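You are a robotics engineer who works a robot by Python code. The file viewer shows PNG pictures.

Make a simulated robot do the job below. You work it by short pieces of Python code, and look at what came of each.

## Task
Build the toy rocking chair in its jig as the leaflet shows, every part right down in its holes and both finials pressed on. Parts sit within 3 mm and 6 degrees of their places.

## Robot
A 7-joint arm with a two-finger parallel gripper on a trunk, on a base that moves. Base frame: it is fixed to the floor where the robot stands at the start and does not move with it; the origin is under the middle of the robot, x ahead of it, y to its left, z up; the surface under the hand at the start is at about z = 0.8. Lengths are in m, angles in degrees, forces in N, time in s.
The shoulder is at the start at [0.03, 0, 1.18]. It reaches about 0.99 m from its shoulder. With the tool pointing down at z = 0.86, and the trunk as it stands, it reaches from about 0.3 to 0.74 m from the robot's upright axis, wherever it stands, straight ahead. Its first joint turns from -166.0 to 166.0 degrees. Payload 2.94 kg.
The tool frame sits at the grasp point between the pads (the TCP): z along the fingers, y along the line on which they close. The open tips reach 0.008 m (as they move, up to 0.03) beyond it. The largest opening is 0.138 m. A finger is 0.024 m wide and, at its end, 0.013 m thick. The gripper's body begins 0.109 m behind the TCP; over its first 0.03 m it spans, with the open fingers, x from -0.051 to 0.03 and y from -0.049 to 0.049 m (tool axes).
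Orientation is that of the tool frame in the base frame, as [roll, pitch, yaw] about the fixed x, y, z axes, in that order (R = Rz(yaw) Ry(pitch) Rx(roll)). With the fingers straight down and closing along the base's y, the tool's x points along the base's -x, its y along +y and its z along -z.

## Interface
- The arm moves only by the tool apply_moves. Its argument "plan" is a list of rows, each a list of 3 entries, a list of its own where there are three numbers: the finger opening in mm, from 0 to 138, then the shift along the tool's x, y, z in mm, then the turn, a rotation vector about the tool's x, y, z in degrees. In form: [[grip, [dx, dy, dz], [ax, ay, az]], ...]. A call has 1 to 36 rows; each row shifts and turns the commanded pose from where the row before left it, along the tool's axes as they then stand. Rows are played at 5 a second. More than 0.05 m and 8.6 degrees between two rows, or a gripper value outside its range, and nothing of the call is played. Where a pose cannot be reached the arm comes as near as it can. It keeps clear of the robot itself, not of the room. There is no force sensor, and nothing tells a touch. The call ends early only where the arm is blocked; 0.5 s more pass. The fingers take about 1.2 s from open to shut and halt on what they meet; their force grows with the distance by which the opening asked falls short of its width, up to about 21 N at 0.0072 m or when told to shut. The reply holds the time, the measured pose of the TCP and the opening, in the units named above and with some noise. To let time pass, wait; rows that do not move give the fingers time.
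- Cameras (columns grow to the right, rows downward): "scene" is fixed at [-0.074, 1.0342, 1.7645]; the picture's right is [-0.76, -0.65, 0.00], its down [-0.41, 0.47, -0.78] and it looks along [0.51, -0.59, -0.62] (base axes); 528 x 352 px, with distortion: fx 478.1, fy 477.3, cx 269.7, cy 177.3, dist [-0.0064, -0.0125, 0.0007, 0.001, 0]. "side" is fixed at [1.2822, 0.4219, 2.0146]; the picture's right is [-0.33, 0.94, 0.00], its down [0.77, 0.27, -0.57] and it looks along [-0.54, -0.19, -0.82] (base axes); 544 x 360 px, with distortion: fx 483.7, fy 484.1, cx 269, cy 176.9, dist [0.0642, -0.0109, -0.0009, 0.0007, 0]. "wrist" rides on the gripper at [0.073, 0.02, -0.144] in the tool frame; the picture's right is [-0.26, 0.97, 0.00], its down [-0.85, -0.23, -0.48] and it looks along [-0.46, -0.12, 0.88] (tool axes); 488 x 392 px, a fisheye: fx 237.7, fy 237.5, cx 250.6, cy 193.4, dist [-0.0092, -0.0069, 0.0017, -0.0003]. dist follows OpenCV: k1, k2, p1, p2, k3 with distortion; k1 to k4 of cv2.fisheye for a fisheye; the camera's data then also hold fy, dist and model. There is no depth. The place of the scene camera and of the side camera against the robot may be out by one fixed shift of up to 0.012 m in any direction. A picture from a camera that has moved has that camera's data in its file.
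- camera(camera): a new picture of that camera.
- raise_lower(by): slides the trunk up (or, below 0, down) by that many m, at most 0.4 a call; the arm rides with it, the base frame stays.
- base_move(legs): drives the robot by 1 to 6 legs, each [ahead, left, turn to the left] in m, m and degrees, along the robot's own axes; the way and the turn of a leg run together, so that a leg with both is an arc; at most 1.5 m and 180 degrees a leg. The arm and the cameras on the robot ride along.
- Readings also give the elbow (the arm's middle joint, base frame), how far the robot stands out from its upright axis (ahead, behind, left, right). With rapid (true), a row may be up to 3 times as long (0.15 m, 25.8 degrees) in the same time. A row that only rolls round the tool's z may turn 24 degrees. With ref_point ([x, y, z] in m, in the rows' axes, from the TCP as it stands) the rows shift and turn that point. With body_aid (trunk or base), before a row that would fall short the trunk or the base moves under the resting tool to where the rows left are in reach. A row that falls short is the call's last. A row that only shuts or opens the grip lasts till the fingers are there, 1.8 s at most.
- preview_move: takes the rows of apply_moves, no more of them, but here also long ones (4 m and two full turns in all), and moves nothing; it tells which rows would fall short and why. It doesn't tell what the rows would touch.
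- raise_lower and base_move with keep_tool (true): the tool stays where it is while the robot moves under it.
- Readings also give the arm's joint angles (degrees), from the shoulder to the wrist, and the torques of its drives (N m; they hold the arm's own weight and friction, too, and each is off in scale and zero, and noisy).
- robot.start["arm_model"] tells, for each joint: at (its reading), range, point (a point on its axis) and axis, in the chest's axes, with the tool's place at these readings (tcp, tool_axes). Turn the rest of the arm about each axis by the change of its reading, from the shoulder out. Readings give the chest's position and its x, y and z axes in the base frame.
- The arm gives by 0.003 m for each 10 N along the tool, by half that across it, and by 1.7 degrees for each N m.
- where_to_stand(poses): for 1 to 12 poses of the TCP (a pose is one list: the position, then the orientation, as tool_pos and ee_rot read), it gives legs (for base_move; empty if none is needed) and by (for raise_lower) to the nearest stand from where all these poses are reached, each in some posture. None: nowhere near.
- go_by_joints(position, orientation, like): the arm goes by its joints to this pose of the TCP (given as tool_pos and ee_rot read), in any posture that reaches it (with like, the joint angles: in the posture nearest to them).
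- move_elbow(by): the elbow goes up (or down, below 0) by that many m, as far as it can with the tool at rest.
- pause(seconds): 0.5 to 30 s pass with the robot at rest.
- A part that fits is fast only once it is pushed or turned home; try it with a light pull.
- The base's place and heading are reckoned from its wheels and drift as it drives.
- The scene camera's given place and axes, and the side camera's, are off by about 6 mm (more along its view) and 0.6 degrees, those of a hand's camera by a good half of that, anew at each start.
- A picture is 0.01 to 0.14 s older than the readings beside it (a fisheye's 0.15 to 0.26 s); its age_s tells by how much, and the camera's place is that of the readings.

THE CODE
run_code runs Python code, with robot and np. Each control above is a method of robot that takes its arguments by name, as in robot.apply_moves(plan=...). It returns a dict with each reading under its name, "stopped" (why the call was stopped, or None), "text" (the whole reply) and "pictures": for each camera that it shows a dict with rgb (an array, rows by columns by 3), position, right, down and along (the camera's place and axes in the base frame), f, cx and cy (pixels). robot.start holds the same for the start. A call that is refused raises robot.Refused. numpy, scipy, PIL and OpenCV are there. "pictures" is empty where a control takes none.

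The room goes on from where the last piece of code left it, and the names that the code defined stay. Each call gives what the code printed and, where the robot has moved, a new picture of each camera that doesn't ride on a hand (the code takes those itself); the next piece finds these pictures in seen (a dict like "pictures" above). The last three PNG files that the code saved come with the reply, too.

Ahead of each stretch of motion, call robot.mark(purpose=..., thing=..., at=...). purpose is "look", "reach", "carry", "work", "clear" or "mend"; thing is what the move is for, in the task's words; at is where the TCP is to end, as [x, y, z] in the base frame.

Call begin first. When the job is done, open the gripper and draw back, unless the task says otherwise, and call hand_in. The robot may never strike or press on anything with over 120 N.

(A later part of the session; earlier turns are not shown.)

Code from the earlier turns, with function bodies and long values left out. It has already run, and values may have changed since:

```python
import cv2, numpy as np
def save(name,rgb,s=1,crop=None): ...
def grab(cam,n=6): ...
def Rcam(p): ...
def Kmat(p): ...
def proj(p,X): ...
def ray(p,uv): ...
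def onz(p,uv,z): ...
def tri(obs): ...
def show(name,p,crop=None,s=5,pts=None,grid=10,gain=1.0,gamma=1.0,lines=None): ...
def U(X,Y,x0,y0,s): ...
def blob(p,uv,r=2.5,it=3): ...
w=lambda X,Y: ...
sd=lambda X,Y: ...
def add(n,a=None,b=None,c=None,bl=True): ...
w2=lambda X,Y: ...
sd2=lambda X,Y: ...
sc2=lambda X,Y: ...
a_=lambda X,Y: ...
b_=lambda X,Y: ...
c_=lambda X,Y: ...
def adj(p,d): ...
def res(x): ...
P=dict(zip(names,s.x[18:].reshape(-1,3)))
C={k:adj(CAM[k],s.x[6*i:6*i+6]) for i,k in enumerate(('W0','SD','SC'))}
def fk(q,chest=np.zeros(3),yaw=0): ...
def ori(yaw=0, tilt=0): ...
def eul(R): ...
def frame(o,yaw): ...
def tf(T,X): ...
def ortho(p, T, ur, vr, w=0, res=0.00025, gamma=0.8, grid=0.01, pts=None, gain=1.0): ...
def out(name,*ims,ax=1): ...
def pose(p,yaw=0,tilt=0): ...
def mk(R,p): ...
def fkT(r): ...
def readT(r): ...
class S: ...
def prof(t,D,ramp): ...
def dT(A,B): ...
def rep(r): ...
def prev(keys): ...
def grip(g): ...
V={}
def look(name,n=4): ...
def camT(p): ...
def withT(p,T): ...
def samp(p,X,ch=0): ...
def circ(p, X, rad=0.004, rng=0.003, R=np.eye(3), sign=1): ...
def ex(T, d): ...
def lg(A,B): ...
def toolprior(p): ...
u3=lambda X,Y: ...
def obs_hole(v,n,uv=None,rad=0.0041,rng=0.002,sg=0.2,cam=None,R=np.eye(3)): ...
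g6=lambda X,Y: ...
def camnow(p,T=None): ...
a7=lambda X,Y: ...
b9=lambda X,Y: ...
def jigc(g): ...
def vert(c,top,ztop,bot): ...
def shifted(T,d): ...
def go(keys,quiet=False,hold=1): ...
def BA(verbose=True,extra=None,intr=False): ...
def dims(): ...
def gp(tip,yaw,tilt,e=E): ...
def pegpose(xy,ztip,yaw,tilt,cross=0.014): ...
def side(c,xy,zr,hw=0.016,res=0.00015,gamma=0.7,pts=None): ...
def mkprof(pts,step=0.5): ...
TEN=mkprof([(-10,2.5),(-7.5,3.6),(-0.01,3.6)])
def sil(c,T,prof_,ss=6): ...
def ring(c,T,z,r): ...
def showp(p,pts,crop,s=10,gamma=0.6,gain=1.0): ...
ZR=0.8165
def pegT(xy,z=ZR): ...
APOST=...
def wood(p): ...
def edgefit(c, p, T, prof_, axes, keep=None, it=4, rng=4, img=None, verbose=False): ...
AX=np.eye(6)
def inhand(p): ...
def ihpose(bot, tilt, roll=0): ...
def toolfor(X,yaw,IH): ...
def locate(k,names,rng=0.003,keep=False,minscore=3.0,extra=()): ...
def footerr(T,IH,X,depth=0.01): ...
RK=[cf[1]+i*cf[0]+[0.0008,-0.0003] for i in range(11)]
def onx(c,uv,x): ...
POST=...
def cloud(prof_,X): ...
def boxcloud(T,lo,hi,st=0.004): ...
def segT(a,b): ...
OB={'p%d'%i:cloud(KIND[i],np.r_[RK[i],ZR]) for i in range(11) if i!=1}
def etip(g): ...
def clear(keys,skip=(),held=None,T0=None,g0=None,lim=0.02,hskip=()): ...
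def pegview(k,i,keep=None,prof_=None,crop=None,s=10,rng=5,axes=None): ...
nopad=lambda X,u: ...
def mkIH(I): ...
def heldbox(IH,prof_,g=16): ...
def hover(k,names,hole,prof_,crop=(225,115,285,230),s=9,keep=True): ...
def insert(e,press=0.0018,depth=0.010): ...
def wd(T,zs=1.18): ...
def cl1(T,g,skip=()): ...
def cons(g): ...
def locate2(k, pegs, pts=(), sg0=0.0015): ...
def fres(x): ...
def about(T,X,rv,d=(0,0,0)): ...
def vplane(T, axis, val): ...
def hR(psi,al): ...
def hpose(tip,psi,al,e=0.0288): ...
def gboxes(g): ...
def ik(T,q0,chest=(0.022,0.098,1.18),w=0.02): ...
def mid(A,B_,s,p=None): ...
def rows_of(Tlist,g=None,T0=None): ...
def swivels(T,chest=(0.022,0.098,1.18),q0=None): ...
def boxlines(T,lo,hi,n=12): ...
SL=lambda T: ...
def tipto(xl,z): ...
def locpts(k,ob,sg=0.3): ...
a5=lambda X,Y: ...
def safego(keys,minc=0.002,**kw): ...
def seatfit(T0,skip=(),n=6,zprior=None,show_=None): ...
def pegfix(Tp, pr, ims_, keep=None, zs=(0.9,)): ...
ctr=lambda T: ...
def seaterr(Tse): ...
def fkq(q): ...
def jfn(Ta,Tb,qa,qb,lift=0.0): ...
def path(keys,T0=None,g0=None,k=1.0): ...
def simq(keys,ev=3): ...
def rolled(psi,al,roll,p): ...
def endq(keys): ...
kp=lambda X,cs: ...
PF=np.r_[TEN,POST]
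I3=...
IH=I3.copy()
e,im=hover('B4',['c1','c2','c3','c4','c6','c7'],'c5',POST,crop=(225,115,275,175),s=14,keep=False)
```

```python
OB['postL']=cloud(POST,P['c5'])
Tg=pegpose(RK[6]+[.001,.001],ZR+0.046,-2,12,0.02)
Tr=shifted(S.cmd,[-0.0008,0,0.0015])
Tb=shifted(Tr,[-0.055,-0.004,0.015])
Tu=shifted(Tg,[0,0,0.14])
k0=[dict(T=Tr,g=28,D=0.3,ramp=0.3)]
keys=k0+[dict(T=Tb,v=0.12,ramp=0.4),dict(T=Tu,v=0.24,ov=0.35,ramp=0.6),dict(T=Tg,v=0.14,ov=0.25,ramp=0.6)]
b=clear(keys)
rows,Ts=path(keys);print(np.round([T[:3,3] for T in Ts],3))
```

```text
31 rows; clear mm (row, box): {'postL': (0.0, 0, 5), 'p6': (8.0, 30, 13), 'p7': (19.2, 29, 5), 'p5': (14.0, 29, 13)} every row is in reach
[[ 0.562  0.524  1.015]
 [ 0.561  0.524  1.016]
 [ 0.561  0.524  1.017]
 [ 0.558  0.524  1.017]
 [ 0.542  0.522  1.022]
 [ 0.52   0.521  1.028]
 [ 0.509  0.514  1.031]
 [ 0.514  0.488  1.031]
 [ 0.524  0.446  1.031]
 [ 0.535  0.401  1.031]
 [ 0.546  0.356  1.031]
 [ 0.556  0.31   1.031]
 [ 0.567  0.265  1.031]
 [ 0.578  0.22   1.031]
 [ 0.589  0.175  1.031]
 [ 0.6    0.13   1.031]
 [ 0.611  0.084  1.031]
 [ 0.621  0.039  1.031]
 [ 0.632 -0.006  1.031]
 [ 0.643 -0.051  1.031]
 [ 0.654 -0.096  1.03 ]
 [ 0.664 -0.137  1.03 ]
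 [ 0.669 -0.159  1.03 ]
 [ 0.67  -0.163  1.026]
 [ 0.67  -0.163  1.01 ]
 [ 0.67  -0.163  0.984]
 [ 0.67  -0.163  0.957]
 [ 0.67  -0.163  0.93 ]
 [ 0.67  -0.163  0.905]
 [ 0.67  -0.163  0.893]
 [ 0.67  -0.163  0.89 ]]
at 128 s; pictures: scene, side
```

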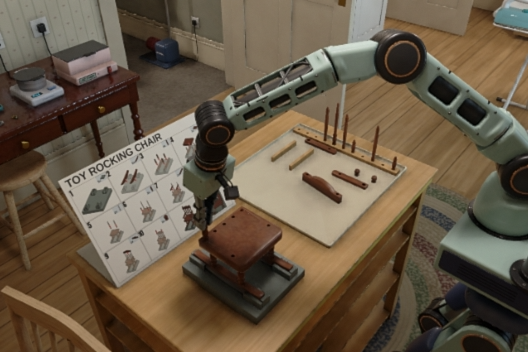

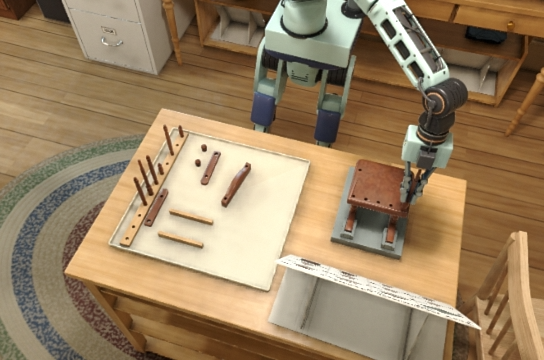

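```python
robot.mark(purpose='clear',thing='back post',at=[float(x) for x in Tb[:3,3]])
grip(28)
robot.mark(purpose='reach',thing='back post',at=[float(x) for x in Tg[:3,3]])
keys=[dict(T=Tb,v=0.12,ramp=0.4),dict(T=Tu,v=0.24,ov=0.35,ramp=0.6),dict(T=Tg,v=0.14,ov=0.25,ramp=0.6)]
safego(keys,minc=0.004)
I,im=pegview('P2a',6,keep=lambda X,cs:(X[:,2]<0.03)|((X[:,2]>0.108)&(cs[:,1]<300)),s=6)
out('a.png',show(None,V['P2a'],None,2,gamma=0.7),im)
```

```text
t 128.8 stop None gap 0.0276 cmd [0.562  0.5239 1.015 ] read-cmd [-0.7   0.19 -0.23 -0.21  0.25  0.16] fk-cmd [-1.67  0.98  0.67 -0.11  0.28  0.19]
   q [-30.7, 49.4, 22.6, 67.1, -28.4, 59.9, 53.5] tau [-0.27, -20.84, 2.31, -8.89, -0.37, -0.31, -0.11] chest [0.0221, 0.0989, 1.1796]
28 rows; clear mm (row, box): {'postL': (6.3, 0, 5), 'p6': (8.0, 27, 13), 'p7': (19.2, 26, 5), 'p5': (14.0, 26, 13)} every row is in reach
t 134.8 stop None gap 0.0276 cmd [ 0.6699 -0.1631  0.8904] read-cmd [-3.09  2.24 -0.48 -0.01 -0.2  -0.  ] fk-cmd [-2.86  1.66 -0.15 -0.03 -0.08  0.1 ]
   q [35.7, 58.3, 19.3, 71.8, -17.2, 41.4, -13.1] tau [-0.05, -22.02, 2.58, -7.74, -0.1, -0.5, -0.08] chest [0.0218, 0.0981, 1.1784]
  n 261 / 288 rms 0.29 grow px -0.26
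peg-RK [-0.7  0.9] foot in tool [12.8 -1.8 73. ]
at 135 s; pictures: scene, side, a.png
```

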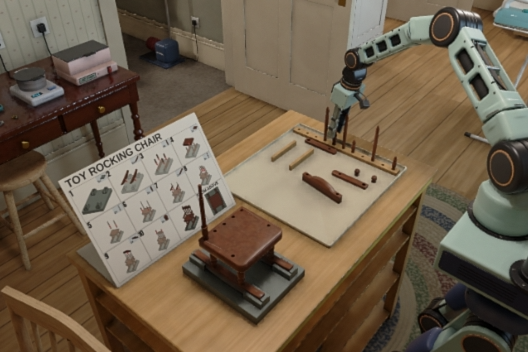

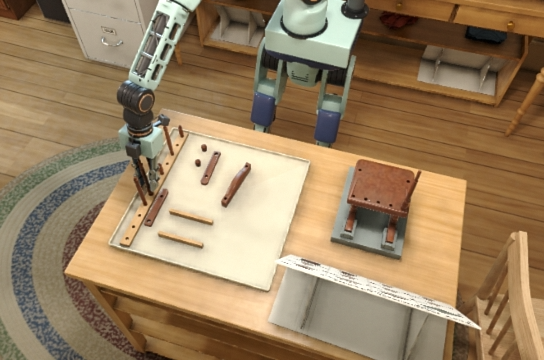

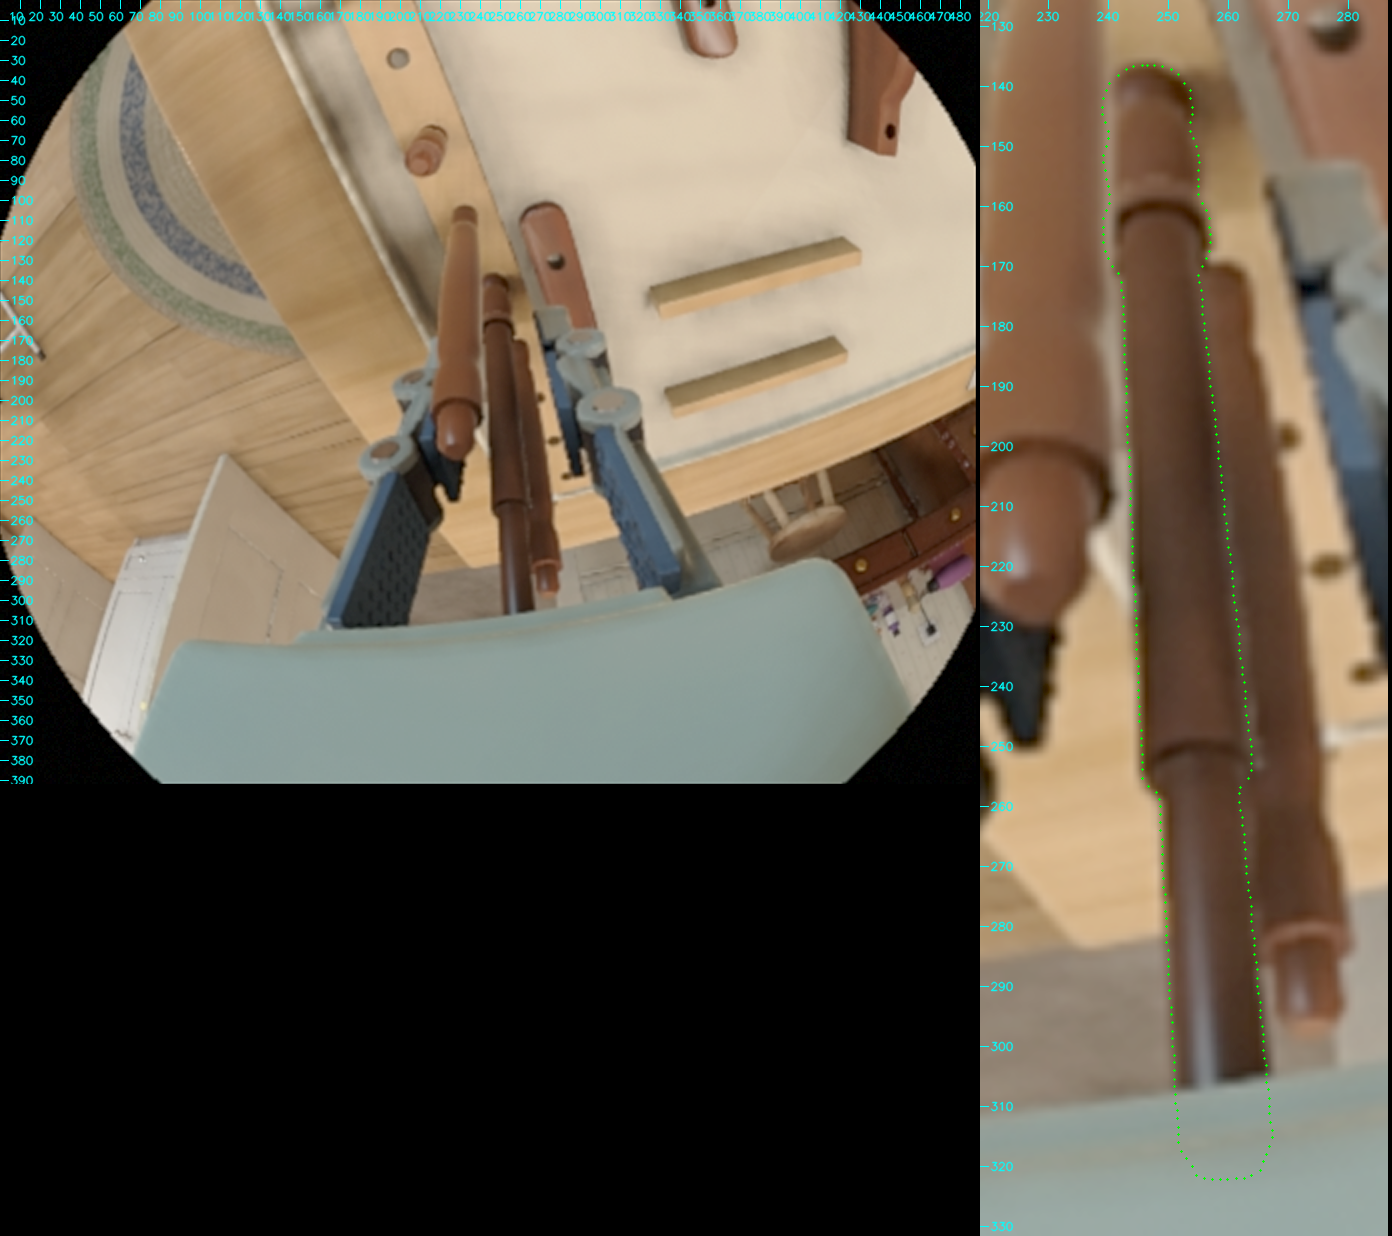

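```python
go([dict(T=shifted(S.cmd,[0.001,-0.0013,0]),g=16,D=0.1,ramp=0.3)],hold=0)
grip(0)
p=look('P2b');ch=inhand(p)
c=C['P2b']=camnow(p)
Tp,pt=edgefit(c,p,pegT(RK[6]),POST,AX[:2],keep=lambda X,cs:(X[:,2]<0.03),rng=4,verbose=True)
I=np.linalg.inv(toolprior(p))@Tp;print(np.round(I,4))
out('a.png',showp(p,[sil(ch,I,POST)[::8]],(225,125,290,320),6,gamma=0.5),showp(V['P1b'],[sil(ch,IH,POST)[::8]],(225,125,290,320),6,gamma=0.5))
```

```text
t 135.8 stop None gap 0.0161 cmd [ 0.6709 -0.1644  0.8904] read-cmd [-2.79  1.24  0.42 -0.   -0.1  -0.  ] fk-cmd [-2.95  0.18 -0.36 -0.07 -0.06  0.04]
   q [35.8, 58.6, 19.3, 71.2, -17.2, 41.7, -13.3] tau [-0.21, -21.18, 2.88, -8.31, -0.03, -0.33, -0.14] chest [0.0219, 0.0981, 1.1784]
t 136.6 stop None gap 0.0111 cmd [ 0.6709 -0.1644  0.8904] read-cmd [-2.79  1.34  0.42 -0.   -0.1  -0.  ] fk-cmd [-3.4   0.3  -0.46 -0.04  0.03  0.04]
   q [35.8, 58.6, 19.3, 71.2, -17.2, 41.8, -13.3] tau [-0.31, -21.68, 2.84, -7.88, -0.07, -0.39, -0.12] chest [0.0219, 0.0981, 1.1784]
  n 53 / 78 rms 0.28 grow px -0.88
[[-0.9773  0.0334 -0.2093  0.0131]
 [ 0.0343  0.9994 -0.0005  0.0011]
 [ 0.2092 -0.0076 -0.9778  0.0729]
 [ 0.      0.      0.      1.    ]]
at 137 s; pictures: scene, side, a.png
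```

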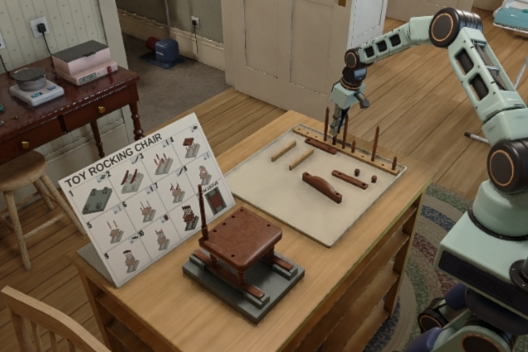

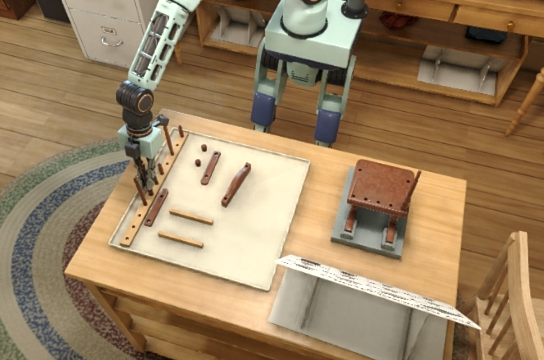

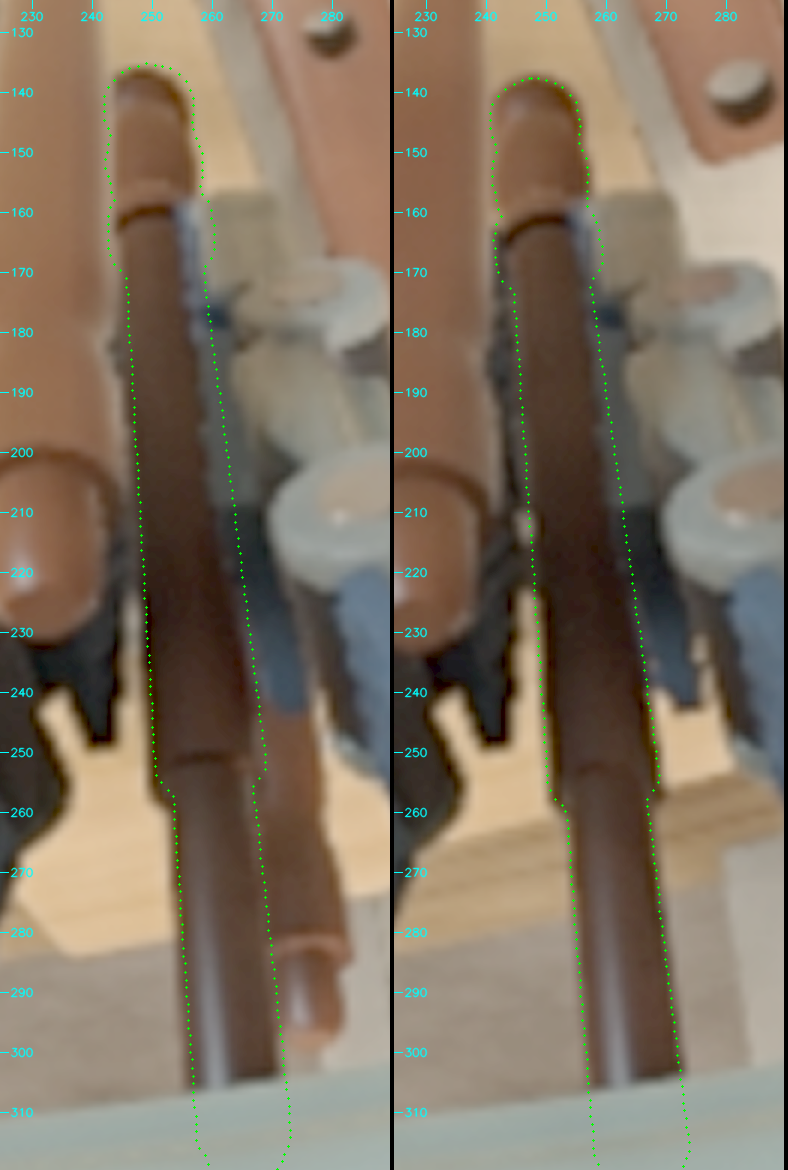

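```python
OB.pop('p6',None)
IH1=IH.copy();IH=IH1.copy();IH[:3,3]=[0.0128,-0.0007,0.0729]
Th=toolfor(P['c1']+[0,-0.001,0.018],4,IH)
T1=shifted(S.cmd,[0,0,0.03])
keys=[dict(T=T1,v=0.06,ramp=0.3),dict(T=shifted(T1,[0,0,0.145]),v=0.2,ov=0.3),dict(T=shifted(Th,[0,0,0.025]),v=0.24,ov=0.8,ramp=0.7),dict(T=Th,v=0.06,ov=0.5)]
robot.mark(purpose='carry',thing='back post',at=[float(x) for x in toolfor(P['c1'],4,IH)[:3,3]])
safego(keys,held=heldbox(IH,POST,10.5),minc=0.002,skip=('table',))
p=look('B5');ch=inhand(p)
T=locate('B5',['c1','c2','c3','c4','c6','c7'])
kpP=lambda X,cs:((X[:,2]<0.03)&(cs[:,1]>143))|((X[:,2]>0.108)&(cs[:,1]<300))
I3,pt=edgefit(ch,p,IH,POST,[np.r_[IH[:3,1],0,0,0],np.r_[0,0,0,IH[:3,0]]],keep=kpP,rng=4,verbose=True)
print(np.round(I3,4));e=footerr(T,I3,P['c1'])
out('a.png',show(None,p,None,2,gamma=0.7),showp(p,[sil(ch,I3,PF)[::8],ring(C['B5'],frame(P['c1'],0),0,0.0041)],(225,120,290,320),6,gamma=0.5))
```

```text
23 rows; clear mm (row, box): {'p5': (10.0, 0, 16), 'p7': (15.2, 2, 5), 'arm2': (14.7, 0, 21), 'seat': (6.6, 22, 21)} every row is in reach
t 141.5 stop None gap 0.0111 cmd [0.5684 0.3957 1.0396] read-cmd [-0.62  0.36  0.92  0.31 -0.02 -0.2 ] fk-cmd [-0.68  1.66  0.22  0.37 -0.08 -0.12]
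   q [-15.9, 35.6, 23.6, 87.8, -24.2, 50.5, 44.5] tau [-0.33, -17.9, 2.33, -8.68, -0.3, -0.28, -0.16] chest [0.0223, 0.0992, 1.1788]
B5 T-cmd [-0.41  1.22  3.44  0.29 -0.19 -0.13] T-prior [ 0.03  0.7   2.33 -0.05 -0.11  0.02] res {'c1': (0.2, 0.2), 'c2': (0.1, 0.0), 'c3': (-0.1, 0.1), 'c4': (-0.1, 0.2), 'c6': (0.1, -0.7), 'c7': (-0.2, -0.2)}
  n 252 / 259 rms 0.3 grow px -0.55
[[-0.9797  0.0002 -0.2004  0.0128]
 [-0.      1.      0.0012 -0.    ]
 [ 0.2004  0.0012 -0.9797  0.0729]
 [ 0.      0.      0.      1.    ]]
  tip-hole mm [-0.19  1.44 11.46] lean [-0.15 -0.89]
at 142 s; pictures: scene, side, a.png
```

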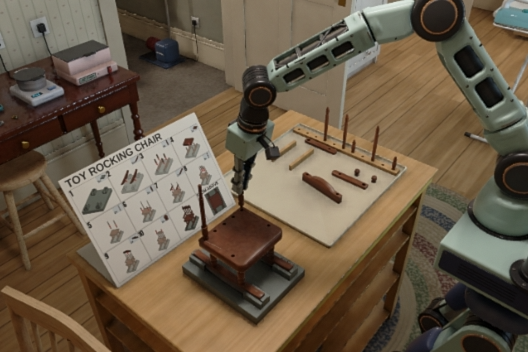

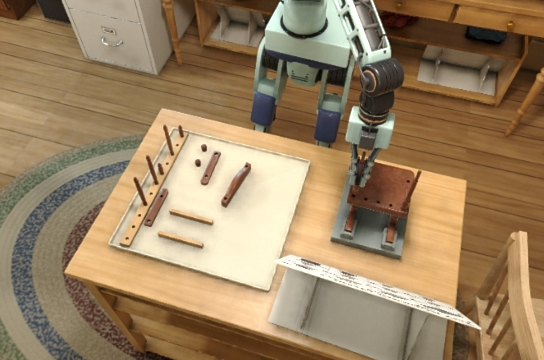

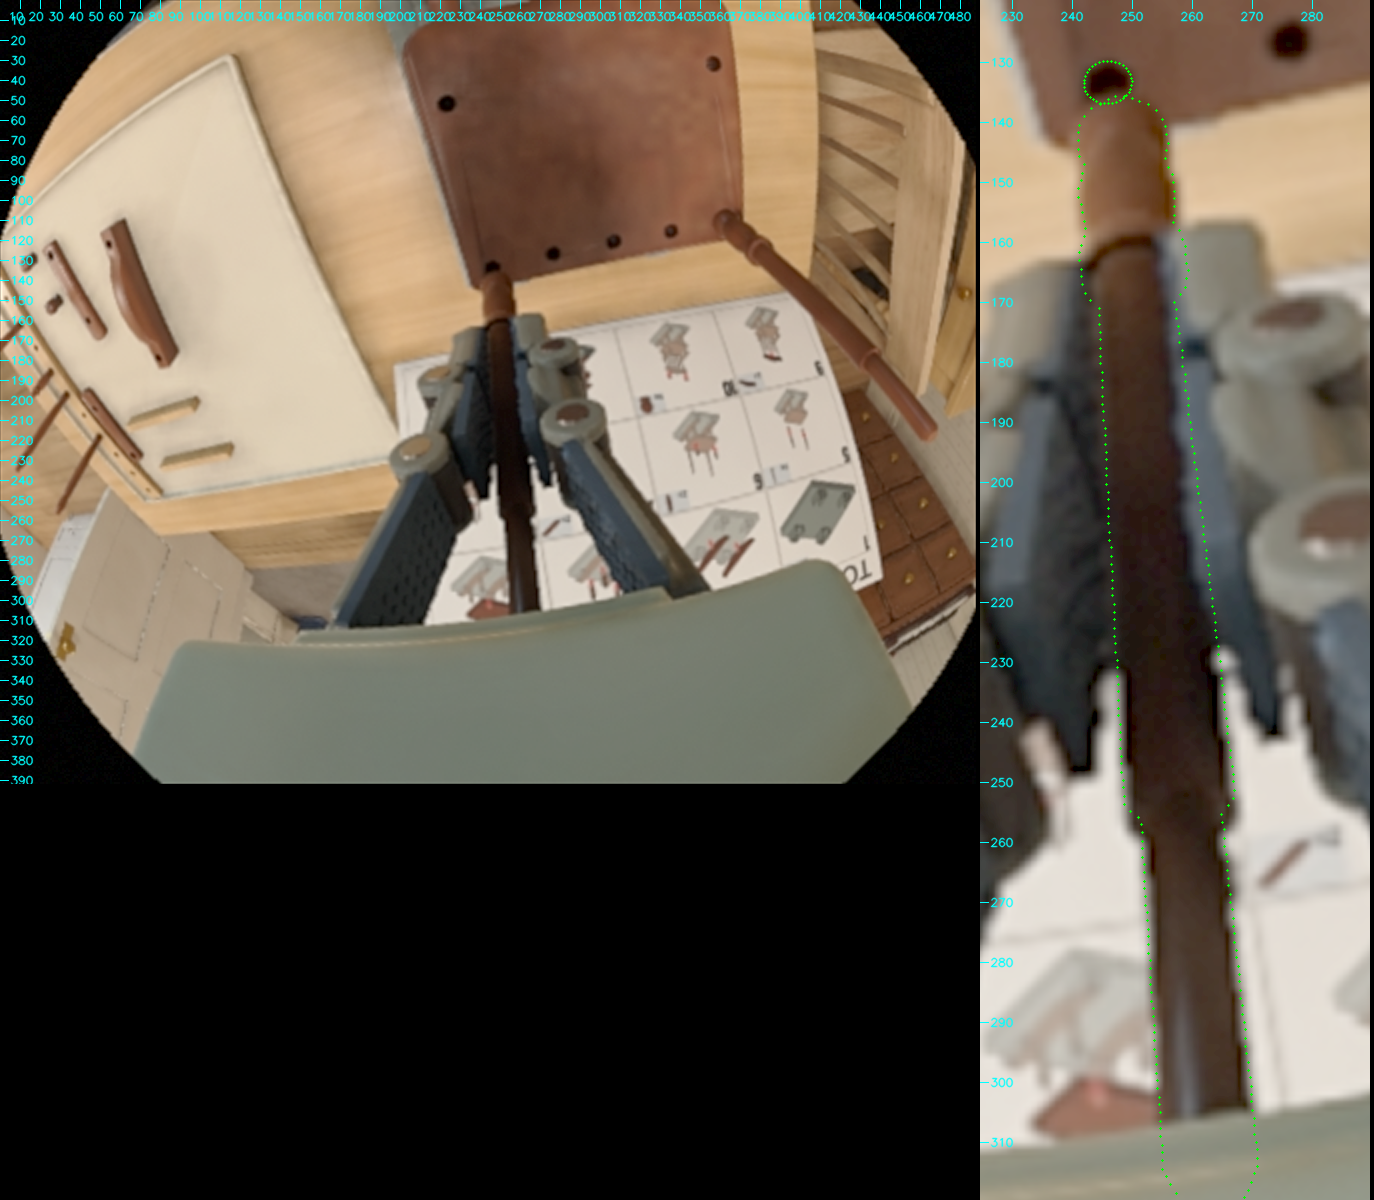

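```python
IH=I3.copy();IH[0,3]=0.0125;IH[2,3]=0.0726
e=footerr(T,IH,P['c1'])
go([dict(T=shifted(S.cmd,[-e[0],-e[1],-e[2]+0.0025]),v=0.03,ramp=0.3)])
e,im=hover('B6',['c2','c3','c4','c6','c7'],'c1',POST,crop=(225,115,275,175),s=14,keep=False);out('a.png',im)
```

```text
tip-hole mm [ 0.04  1.45 11.82] lean [-0.15 -0.89]
t 142.6 stop None gap 0.0111 cmd [0.5684 0.3943 1.0303] read-cmd [-0.87  1.71 -0.16  0.31 -0.02 -0.2 ] fk-cmd [-0.28  1.9   0.21  0.4  -0.06 -0.19]
   q [-16.0, 36.2, 23.2, 88.4, -24.5, 49.3, 44.8] tau [-0.47, -17.8, 2.26, -8.14, -0.29, -0.46, -0.1] chest [0.0223, 0.0992, 1.1788]
B6 T-cmd [-0.38  1.3   3.47  0.36 -0.24 -0.26] T-prior [-0.22  0.05  2.58 -0.02 -0.15 -0.06] res {'c2': (-0.0, 0.0), 'c3': (0.1, 0.2), 'c4': (0.0, 0.2), 'c6': (0.1, -0.4), 'c7': (-0.4, -0.1)}
  tip-hole mm [0.12 0.17 2.53] lean [-0.21 -0.96]
at 143 s; pictures: scene, side, a.png
```

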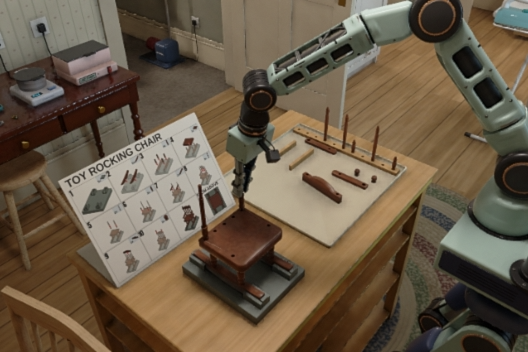

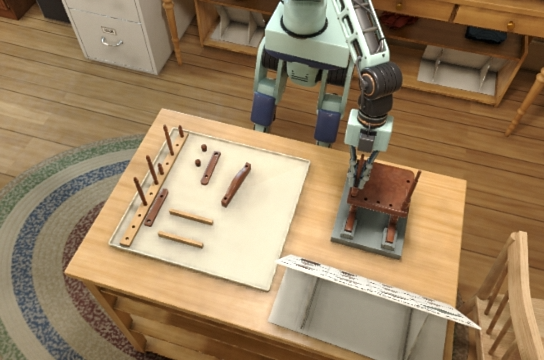

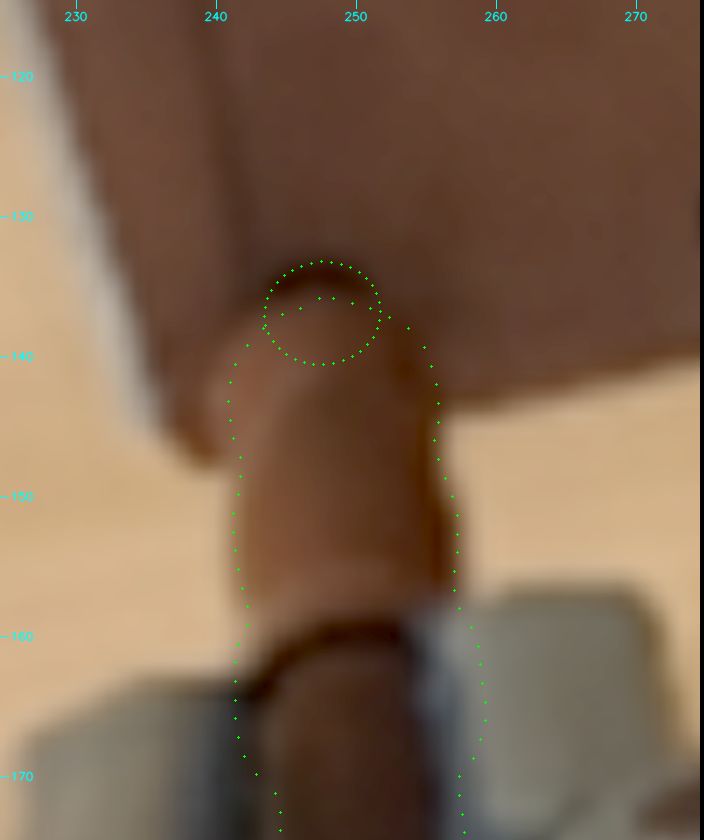

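```python
def seatpeg(k,e,names,hole,prof_,press=0.002,depth=0.010,first=0.0038):
    go([dict(T=shifted(S.cmd,[-e[0],-e[1],-e[2]-first]),v=0.025,ramp=0.3)],hold=0)
    e,im=hover(k+'a',names,hole,prof_,crop=(225,115,275,185),s=10,keep=False)
    if e[2]>-first+0.0011 or np.hypot(*e[:2])>0.0012: print('CHECK');return e,[im]
    go([dict(T=shifted(S.cmd,[-e[0]*0.6,-e[1]*0.6,-e[2]-depth-press]),v=0.02,ramp=0.3)],hold=0)
    e,im2=hover(k+'b',names,hole,prof_,crop=(225,115,275,185),s=10,keep=False)
    return e,[im,im2]
e,ims=seatpeg('B7',e,['c2','c3','c4','c6','c7'],'c1',POST);out('a.png',*ims)
```

```text
t 143.5 stop None gap 0.0111 cmd [0.5683 0.3941 1.0239] read-cmd [-0.76  0.98 -0.43  0.32 -0.12  0.  ] fk-cmd [-0.15  2.8  -0.07  0.33 -0.14 -0.04]
   q [-16.3, 36.7, 22.9, 88.7, -24.9, 48.5, 45.1] tau [-0.21, -17.73, 2.23, -8.08, -0.21, -0.47, -0.15] chest [0.0223, 0.0992, 1.1788]
B7a T-cmd [-0.29  1.85  3.6   0.28 -0.32 -0.18] T-prior [-0.14  0.23  3.42 -0.03 -0.17 -0.11] res {'c2': (0.1, 0.1), 'c3': (0.0, 0.2), 'c4': (-0.1, 0.3), 'c6': (0.2, -0.7), 'c7': (-0.3, -0.2)}
  tip-hole mm [ 0.19  0.44 -3.66] lean [-0.28 -0.87]
t 144.9 stop None gap 0.0111 cmd [0.5681 0.3939 1.0156] read-cmd [ 0.26  0.74  3.31  0.12 -0.13 -0.14] fk-cmd [-0.8   3.07  2.2   0.13 -0.07 -0.03]
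   q [-15.6, 37.5, 24.1, 88.9, -26.5, 48.3, 46.3] tau [-0.49, -15.3, 1.85, -6.69, -0.17, 0.02, -0.12] chest [0.022, 0.0991, 1.179]
B7b T-cmd [-0.64  2.1   5.34  0.15 -0.34 -0.13] T-prior [-1.21  0.91  2.27 -0.03 -0.23  0.  ] res {'c2': (0.0, 0.1), 'c3': (0.1, 0.2), 'c4': (0.0, 0.2), 'c6': (0.1, -0.4), 'c7': (-0.7, -0.2)}
  tip-hole mm [ -0.24   0.24 -10.27] lean [-0.3  -0.75]
at 145 s; pictures: scene, side, a.png
```

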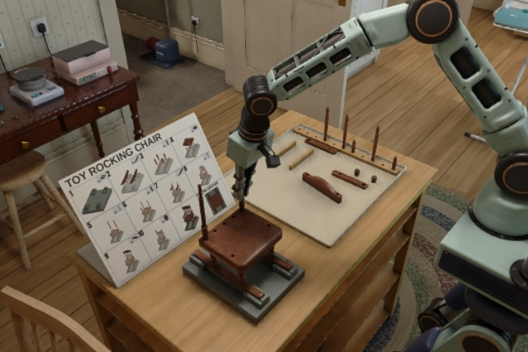

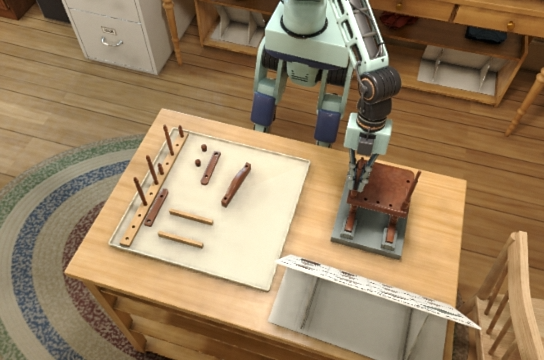

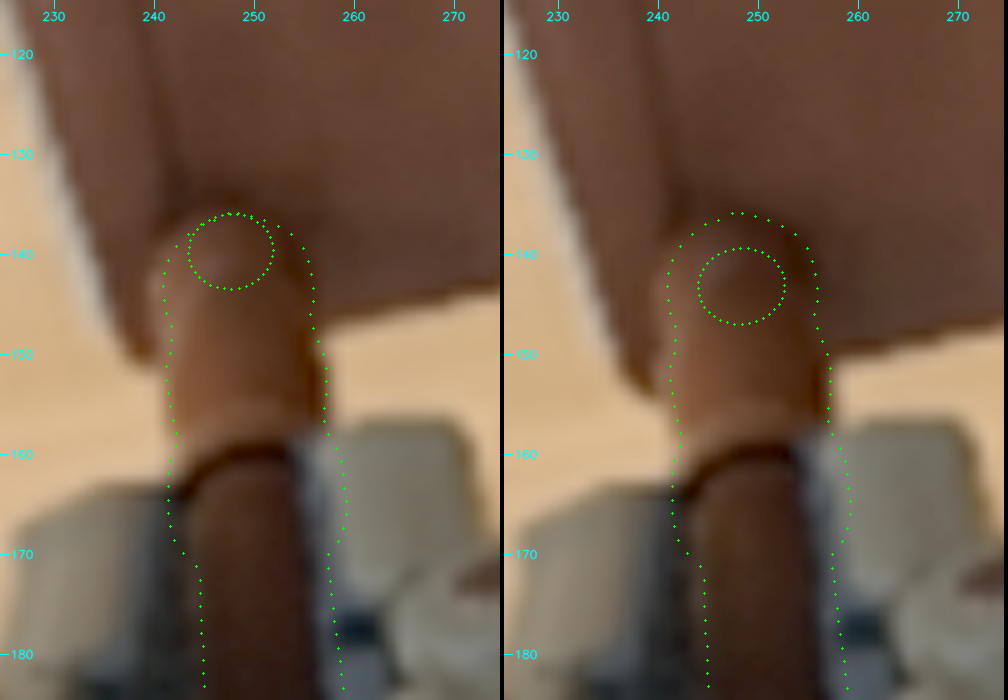

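```python
OB['postR']=cloud(POST,P['c1'])
for i,tl in ((4,10),(0,5),(0,0)):
    Tg=pegpose(RK[i]+[.001,.0],ZR+0.013,0,tl,0.014);print(i,np.round(Tg[:3,3],4),np.round(ik(Tg,[35,58,19,72,-17,41,-13])))
    Ii=np.linalg.inv(Tg)@pegT(RK[i]);
    for h in ('c6','c7'): print('   ',h,np.round(ik(toolfor(P[h],4,Ii),S.r['joint angles'])))
Tg=pegpose(RK[4]+[.0015,-.0008],ZR+0.013,0,10,0.014)
Tb=shifted(S.cmd,[-0.055,-0.004,0.012])
Tu=shifted(Tg,[0,0,0.135])
keys=[dict(T=Tb,v=0.12,ramp=0.4),dict(T=Tu,v=0.24,ov=0.35,ramp=0.6),dict(T=Tg,v=0.14,ov=0.35,ramp=0.6)]
b=clear(keys,g0=28,T0=S.cmd)
rows,Ts=path(keys);print(np.round([T[:3,3] for T in Ts],3))
```

```text
4 [ 0.5932 -0.167   0.8576] [ 41.  55.  18.  87. -18.  33. -16.]
    c6 [-19.  31.  23. 105. -28.  41.  55.]
    c7 [-33.  43.  23.  85. -29.  51.  63.]
0 [ 0.4425 -0.1726  0.8579] [ 50.  43.  17. 111. -20.  24. -20.]
    c6 [-16.  34.  26. 100. -24.  47.  50.]
    c7 [-31.  45.  25.  80. -25.  56.  58.]
0 [ 0.4438 -0.1726  0.858 ] [ 46.  45.  15. 107. -20.  31. -18.]
    c6 [-15.  37.  27.  95. -21.  53.  46.]
    c7 [-29.  48.  27.  74. -22.  62.  54.]
24 rows; clear mm (row, box): {'postR': (4.6, 0, 5), 'p5': (20.0, 19, 5), 'p4': (7.5, 22, 5)} 
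[[ 0.564  0.394  1.016]
 [ 0.546  0.392  1.02 ]
 [ 0.524  0.39   1.025]
 [ 0.515  0.381  1.027]
 [ 0.519  0.351  1.025]
 [ 0.525  0.307  1.022]
 [ 0.532  0.26   1.019]
 [ 0.539  0.214  1.017]
 [ 0.545  0.168  1.014]
 [ 0.552  0.121  1.011]
 [ 0.559  0.075  1.008]
 [ 0.565  0.029  1.005]
 [ 0.572 -0.018  1.002]
 [ 0.579 -0.064  0.999]
 [ 0.585 -0.11   0.996]
 [ 0.591 -0.148  0.994]
 [ 0.593 -0.166  0.99 ]
 [ 0.594 -0.168  0.977]
 [ 0.594 -0.168  0.952]
 [ 0.594 -0.168  0.925]
 [ 0.594 -0.168  0.898]
 [ 0.594 -0.168  0.873]
 [ 0.594 -0.168  0.86 ]
 [ 0.594 -0.168  0.858]]
at 145 s; pictures: none, as the robot has not moved
```

```python
robot.mark(purpose='clear',thing='back post',at=[float(x) for x in Tb[:3,3]])
grip(28)
robot.mark(purpose='reach',thing='arm post',at=[float(x) for x in Tg[:3,3]])
safego(keys,minc=0.004)
I,im=pegview('A1a',4,s=10)
out('a.png',show(None,V['A1a'],None,2,gamma=0.7),im)
```

```text
t 145.4 stop None gap 0.0278 cmd [0.5681 0.3939 1.0156] read-cmd [-0.04 -0.06  1.61  0.12 -0.03 -0.04] fk-cmd [-1.48  2.31 -0.21  0.1  -0.07  0.  ]
   q [-15.6, 37.5, 24.0, 89.3, -26.6, 47.9, 46.4] tau [-0.05, -17.57, 2.5, -8.47, -0.24, -0.26, -0.12] chest [0.0222, 0.0992, 1.179]
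24 rows; clear mm (row, box): {'postR': (4.6, 0, 5), 'p5': (20.0, 19, 5), 'p4': (7.5, 22, 5)} every row is in reach
t 150.8 stop None gap 0.0278 cmd [ 0.5937 -0.1678  0.8576] read-cmd [-2.49  1.91  0.83  0.2   0.1   0.03] fk-cmd [-3.05  3.4  -0.97  0.19  0.2  -0.01]
   q [41.3, 54.5, 19.4, 87.2, -19.6, 32.9, -15.1] tau [-0.41, -19.51, 2.62, -7.26, -0.08, -0.27, -0.18] chest [0.0222, 0.0993, 1.1792]
  n 153 / 157 rms 0.29 grow px 0.43
peg-RK [0.8 0.4] foot in tool [ 3. -1. 42.]
at 151 s; pictures: scene, side, a.png
```

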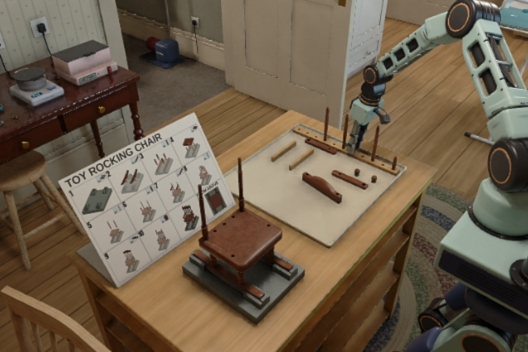

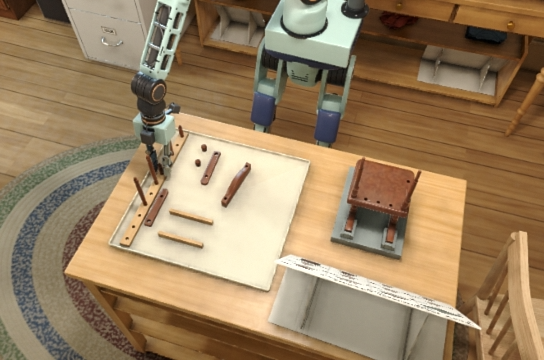

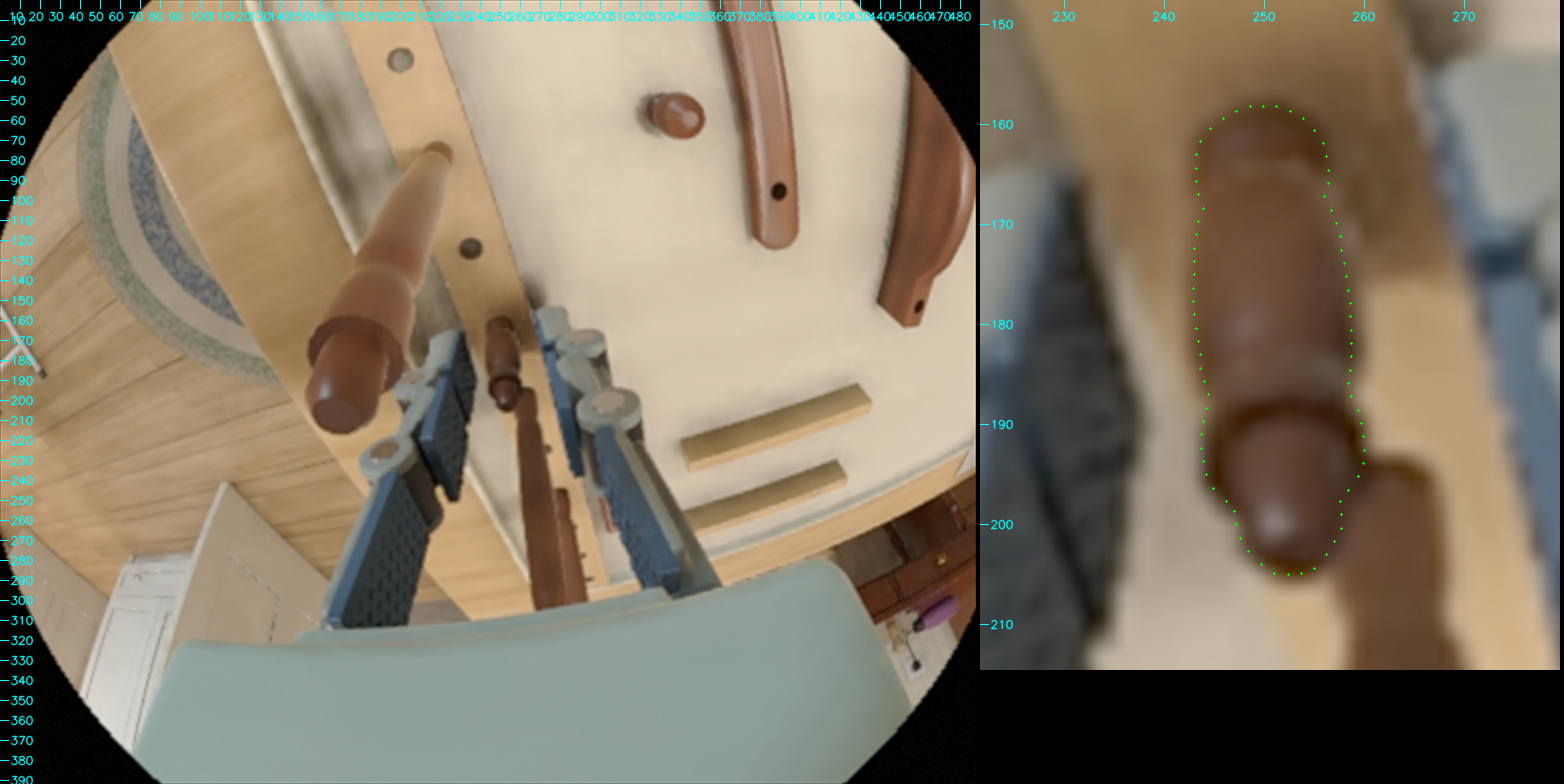

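```python
grip(0)
p=look('A1b');ch=inhand(p);c=C['A1b']=camnow(p)
Tp,pt=edgefit(c,p,pegT(RK[4]),APOST,AX[:2],keep=lambda X,cs:(X[:,2]<0.008),rng=3,verbose=True)
I2=np.linalg.inv(toolprior(p))@Tp;print(np.round(I[:3,3]*1000,1),np.round(I2[:3,3]*1000,1))
IH=mkIH(I);print(np.round(IH,4))
out('a.png',showp(p,[sil(ch,IH,APOST)[::8]],(225,145,280,215),12,gamma=0.5),show(None,p,(300,0,488,180),5,gamma=0.7))
```

```text
t 151.6 stop None gap 0.0136 cmd [ 0.5937 -0.1678  0.8576] read-cmd [-2.39  1.61  0.73  0.2   0.1   0.03] fk-cmd [-2.25  2.77 -0.51  0.15  0.11 -0.04]
   q [41.3, 54.5, 19.4, 87.1, -19.6, 32.9, -15.1] tau [-0.37, -20.0, 2.91, -7.06, -0.07, -0.34, -0.1] chest [0.0223, 0.0992, 1.1792]
  n 38 / 38 rms 0.2 grow px -0.09
[ 3. -1. 42.] [ 3.5 -0.7 41.9]
[[-0.9852  0.     -0.1715  0.003 ]
 [ 0.      1.      0.     -0.0003]
 [ 0.1715  0.     -0.9852  0.042 ]
 [ 0.      0.      0.      1.    ]]
at 152 s; pictures: scene, side, a.png
```

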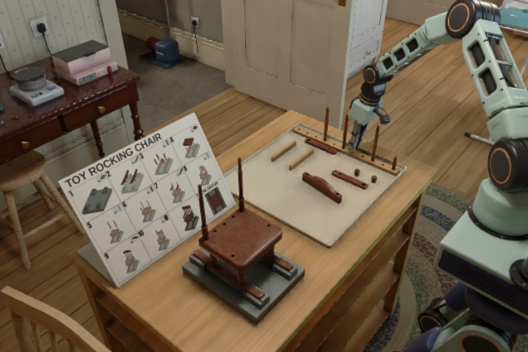

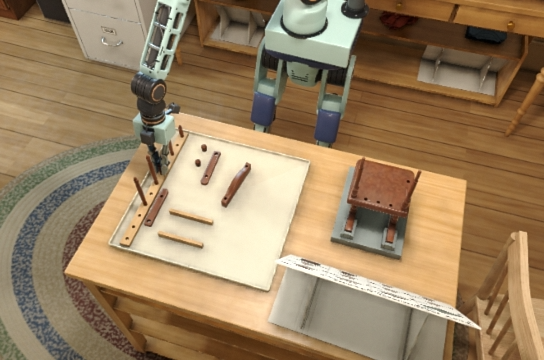

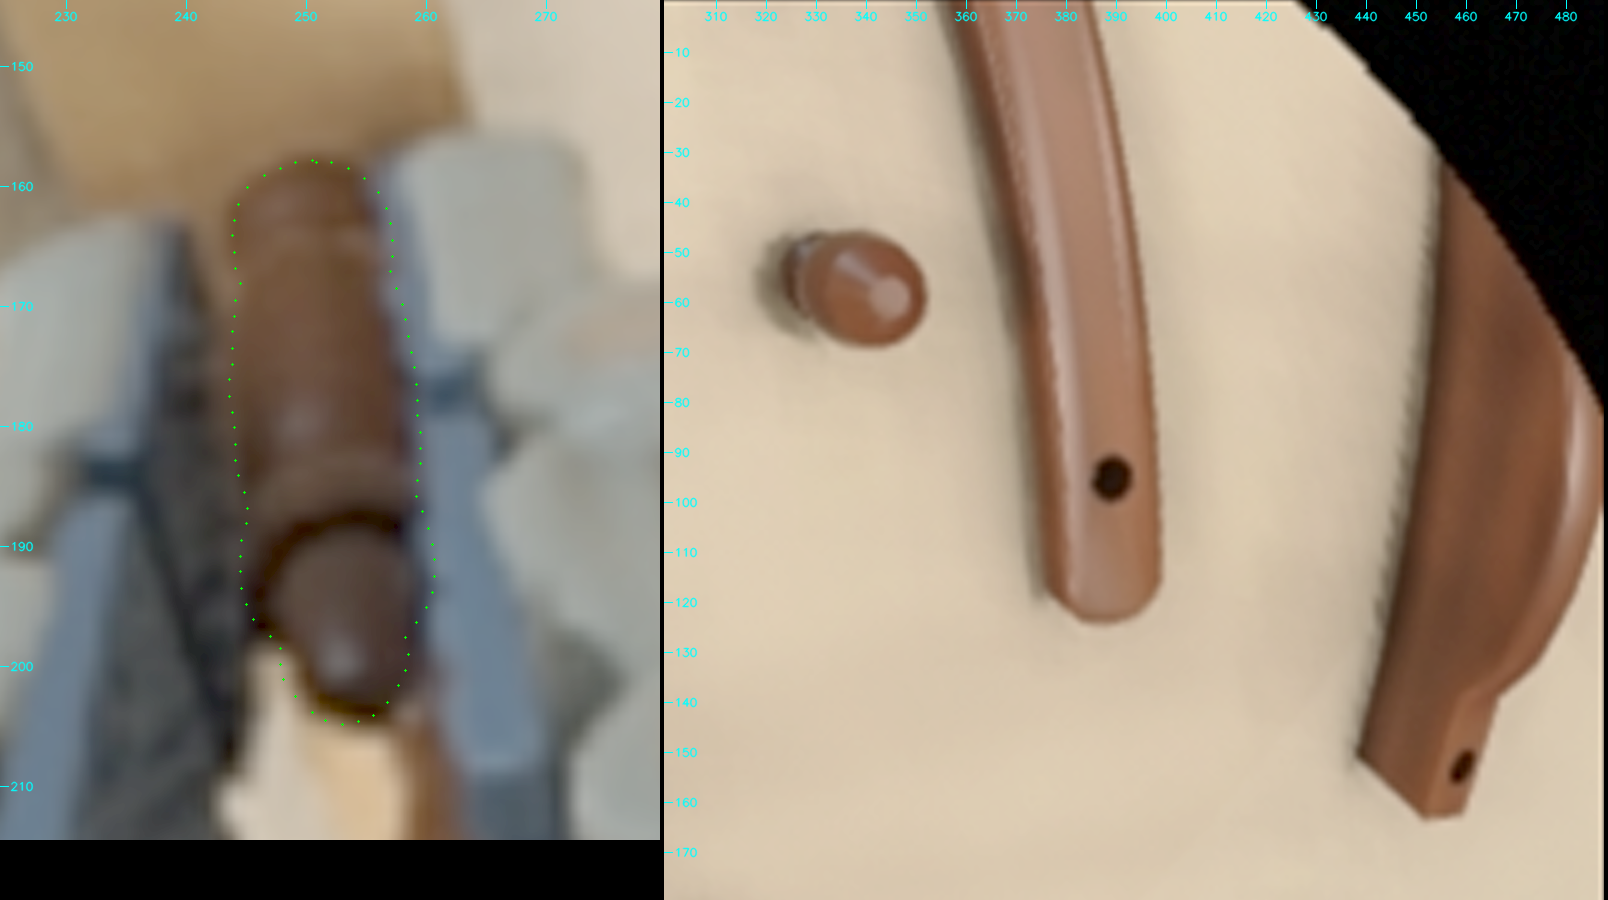

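```python
OB.pop('p4',None)
IH[0,3]=0.0032
Th=toolfor(P['c7']+[0,-0.001,0.017],4,IH)
T1=shifted(S.cmd,[0,0,0.03])
keys=[dict(T=T1,v=0.06,ramp=0.3),dict(T=shifted(T1,[-0.02,0,0.145]),v=0.2,ov=0.3),dict(T=shifted(Th,[0,0,0.025]),v=0.24,ov=0.9,ramp=0.7),dict(T=Th,v=0.06,ov=0.5)]
robot.mark(purpose='carry',thing='arm post',at=[float(x) for x in toolfor(P['c7'],4,IH)[:3,3]])
safego(keys,held=heldbox(IH,APOST,12),minc=0.003,skip=('table',),lim=0.04)
p=look('A2');ch=inhand(p);c=camnow(p)
out('a.png',showp(p,[ring(c,frame(P['c%d'%i],0),0,0.0041)[::3] for i in range(1,8)]+[sil(ch,IH,np.r_[TEN,APOST])[::12]],(80,100,330,300),5,gamma=0.7))
```

```text
26 rows; clear mm (row, box): {'p2': (27.3, 0, 1), 'p5': (17.6, 2, 5), 'seat': (6.0, 25, 21), 'legNL': (22.1, 25, 21)} every row is in reach
t 157.1 stop None gap 0.0136 cmd [0.474  0.5206 1.0062] read-cmd [ 0.1   2.24  1.77  0.09  0.18 -0.38] fk-cmd [ 0.33  1.94  1.    0.12  0.17 -0.3 ]
   q [-30.5, 41.5, 26.9, 84.4, -30.6, 54.2, 64.0] tau [0.02, -18.87, 2.71, -7.84, -0.24, -0.25, -0.19] chest [0.0223, 0.0992, 1.1787]
at 157 s; pictures: scene, side, a.png
```

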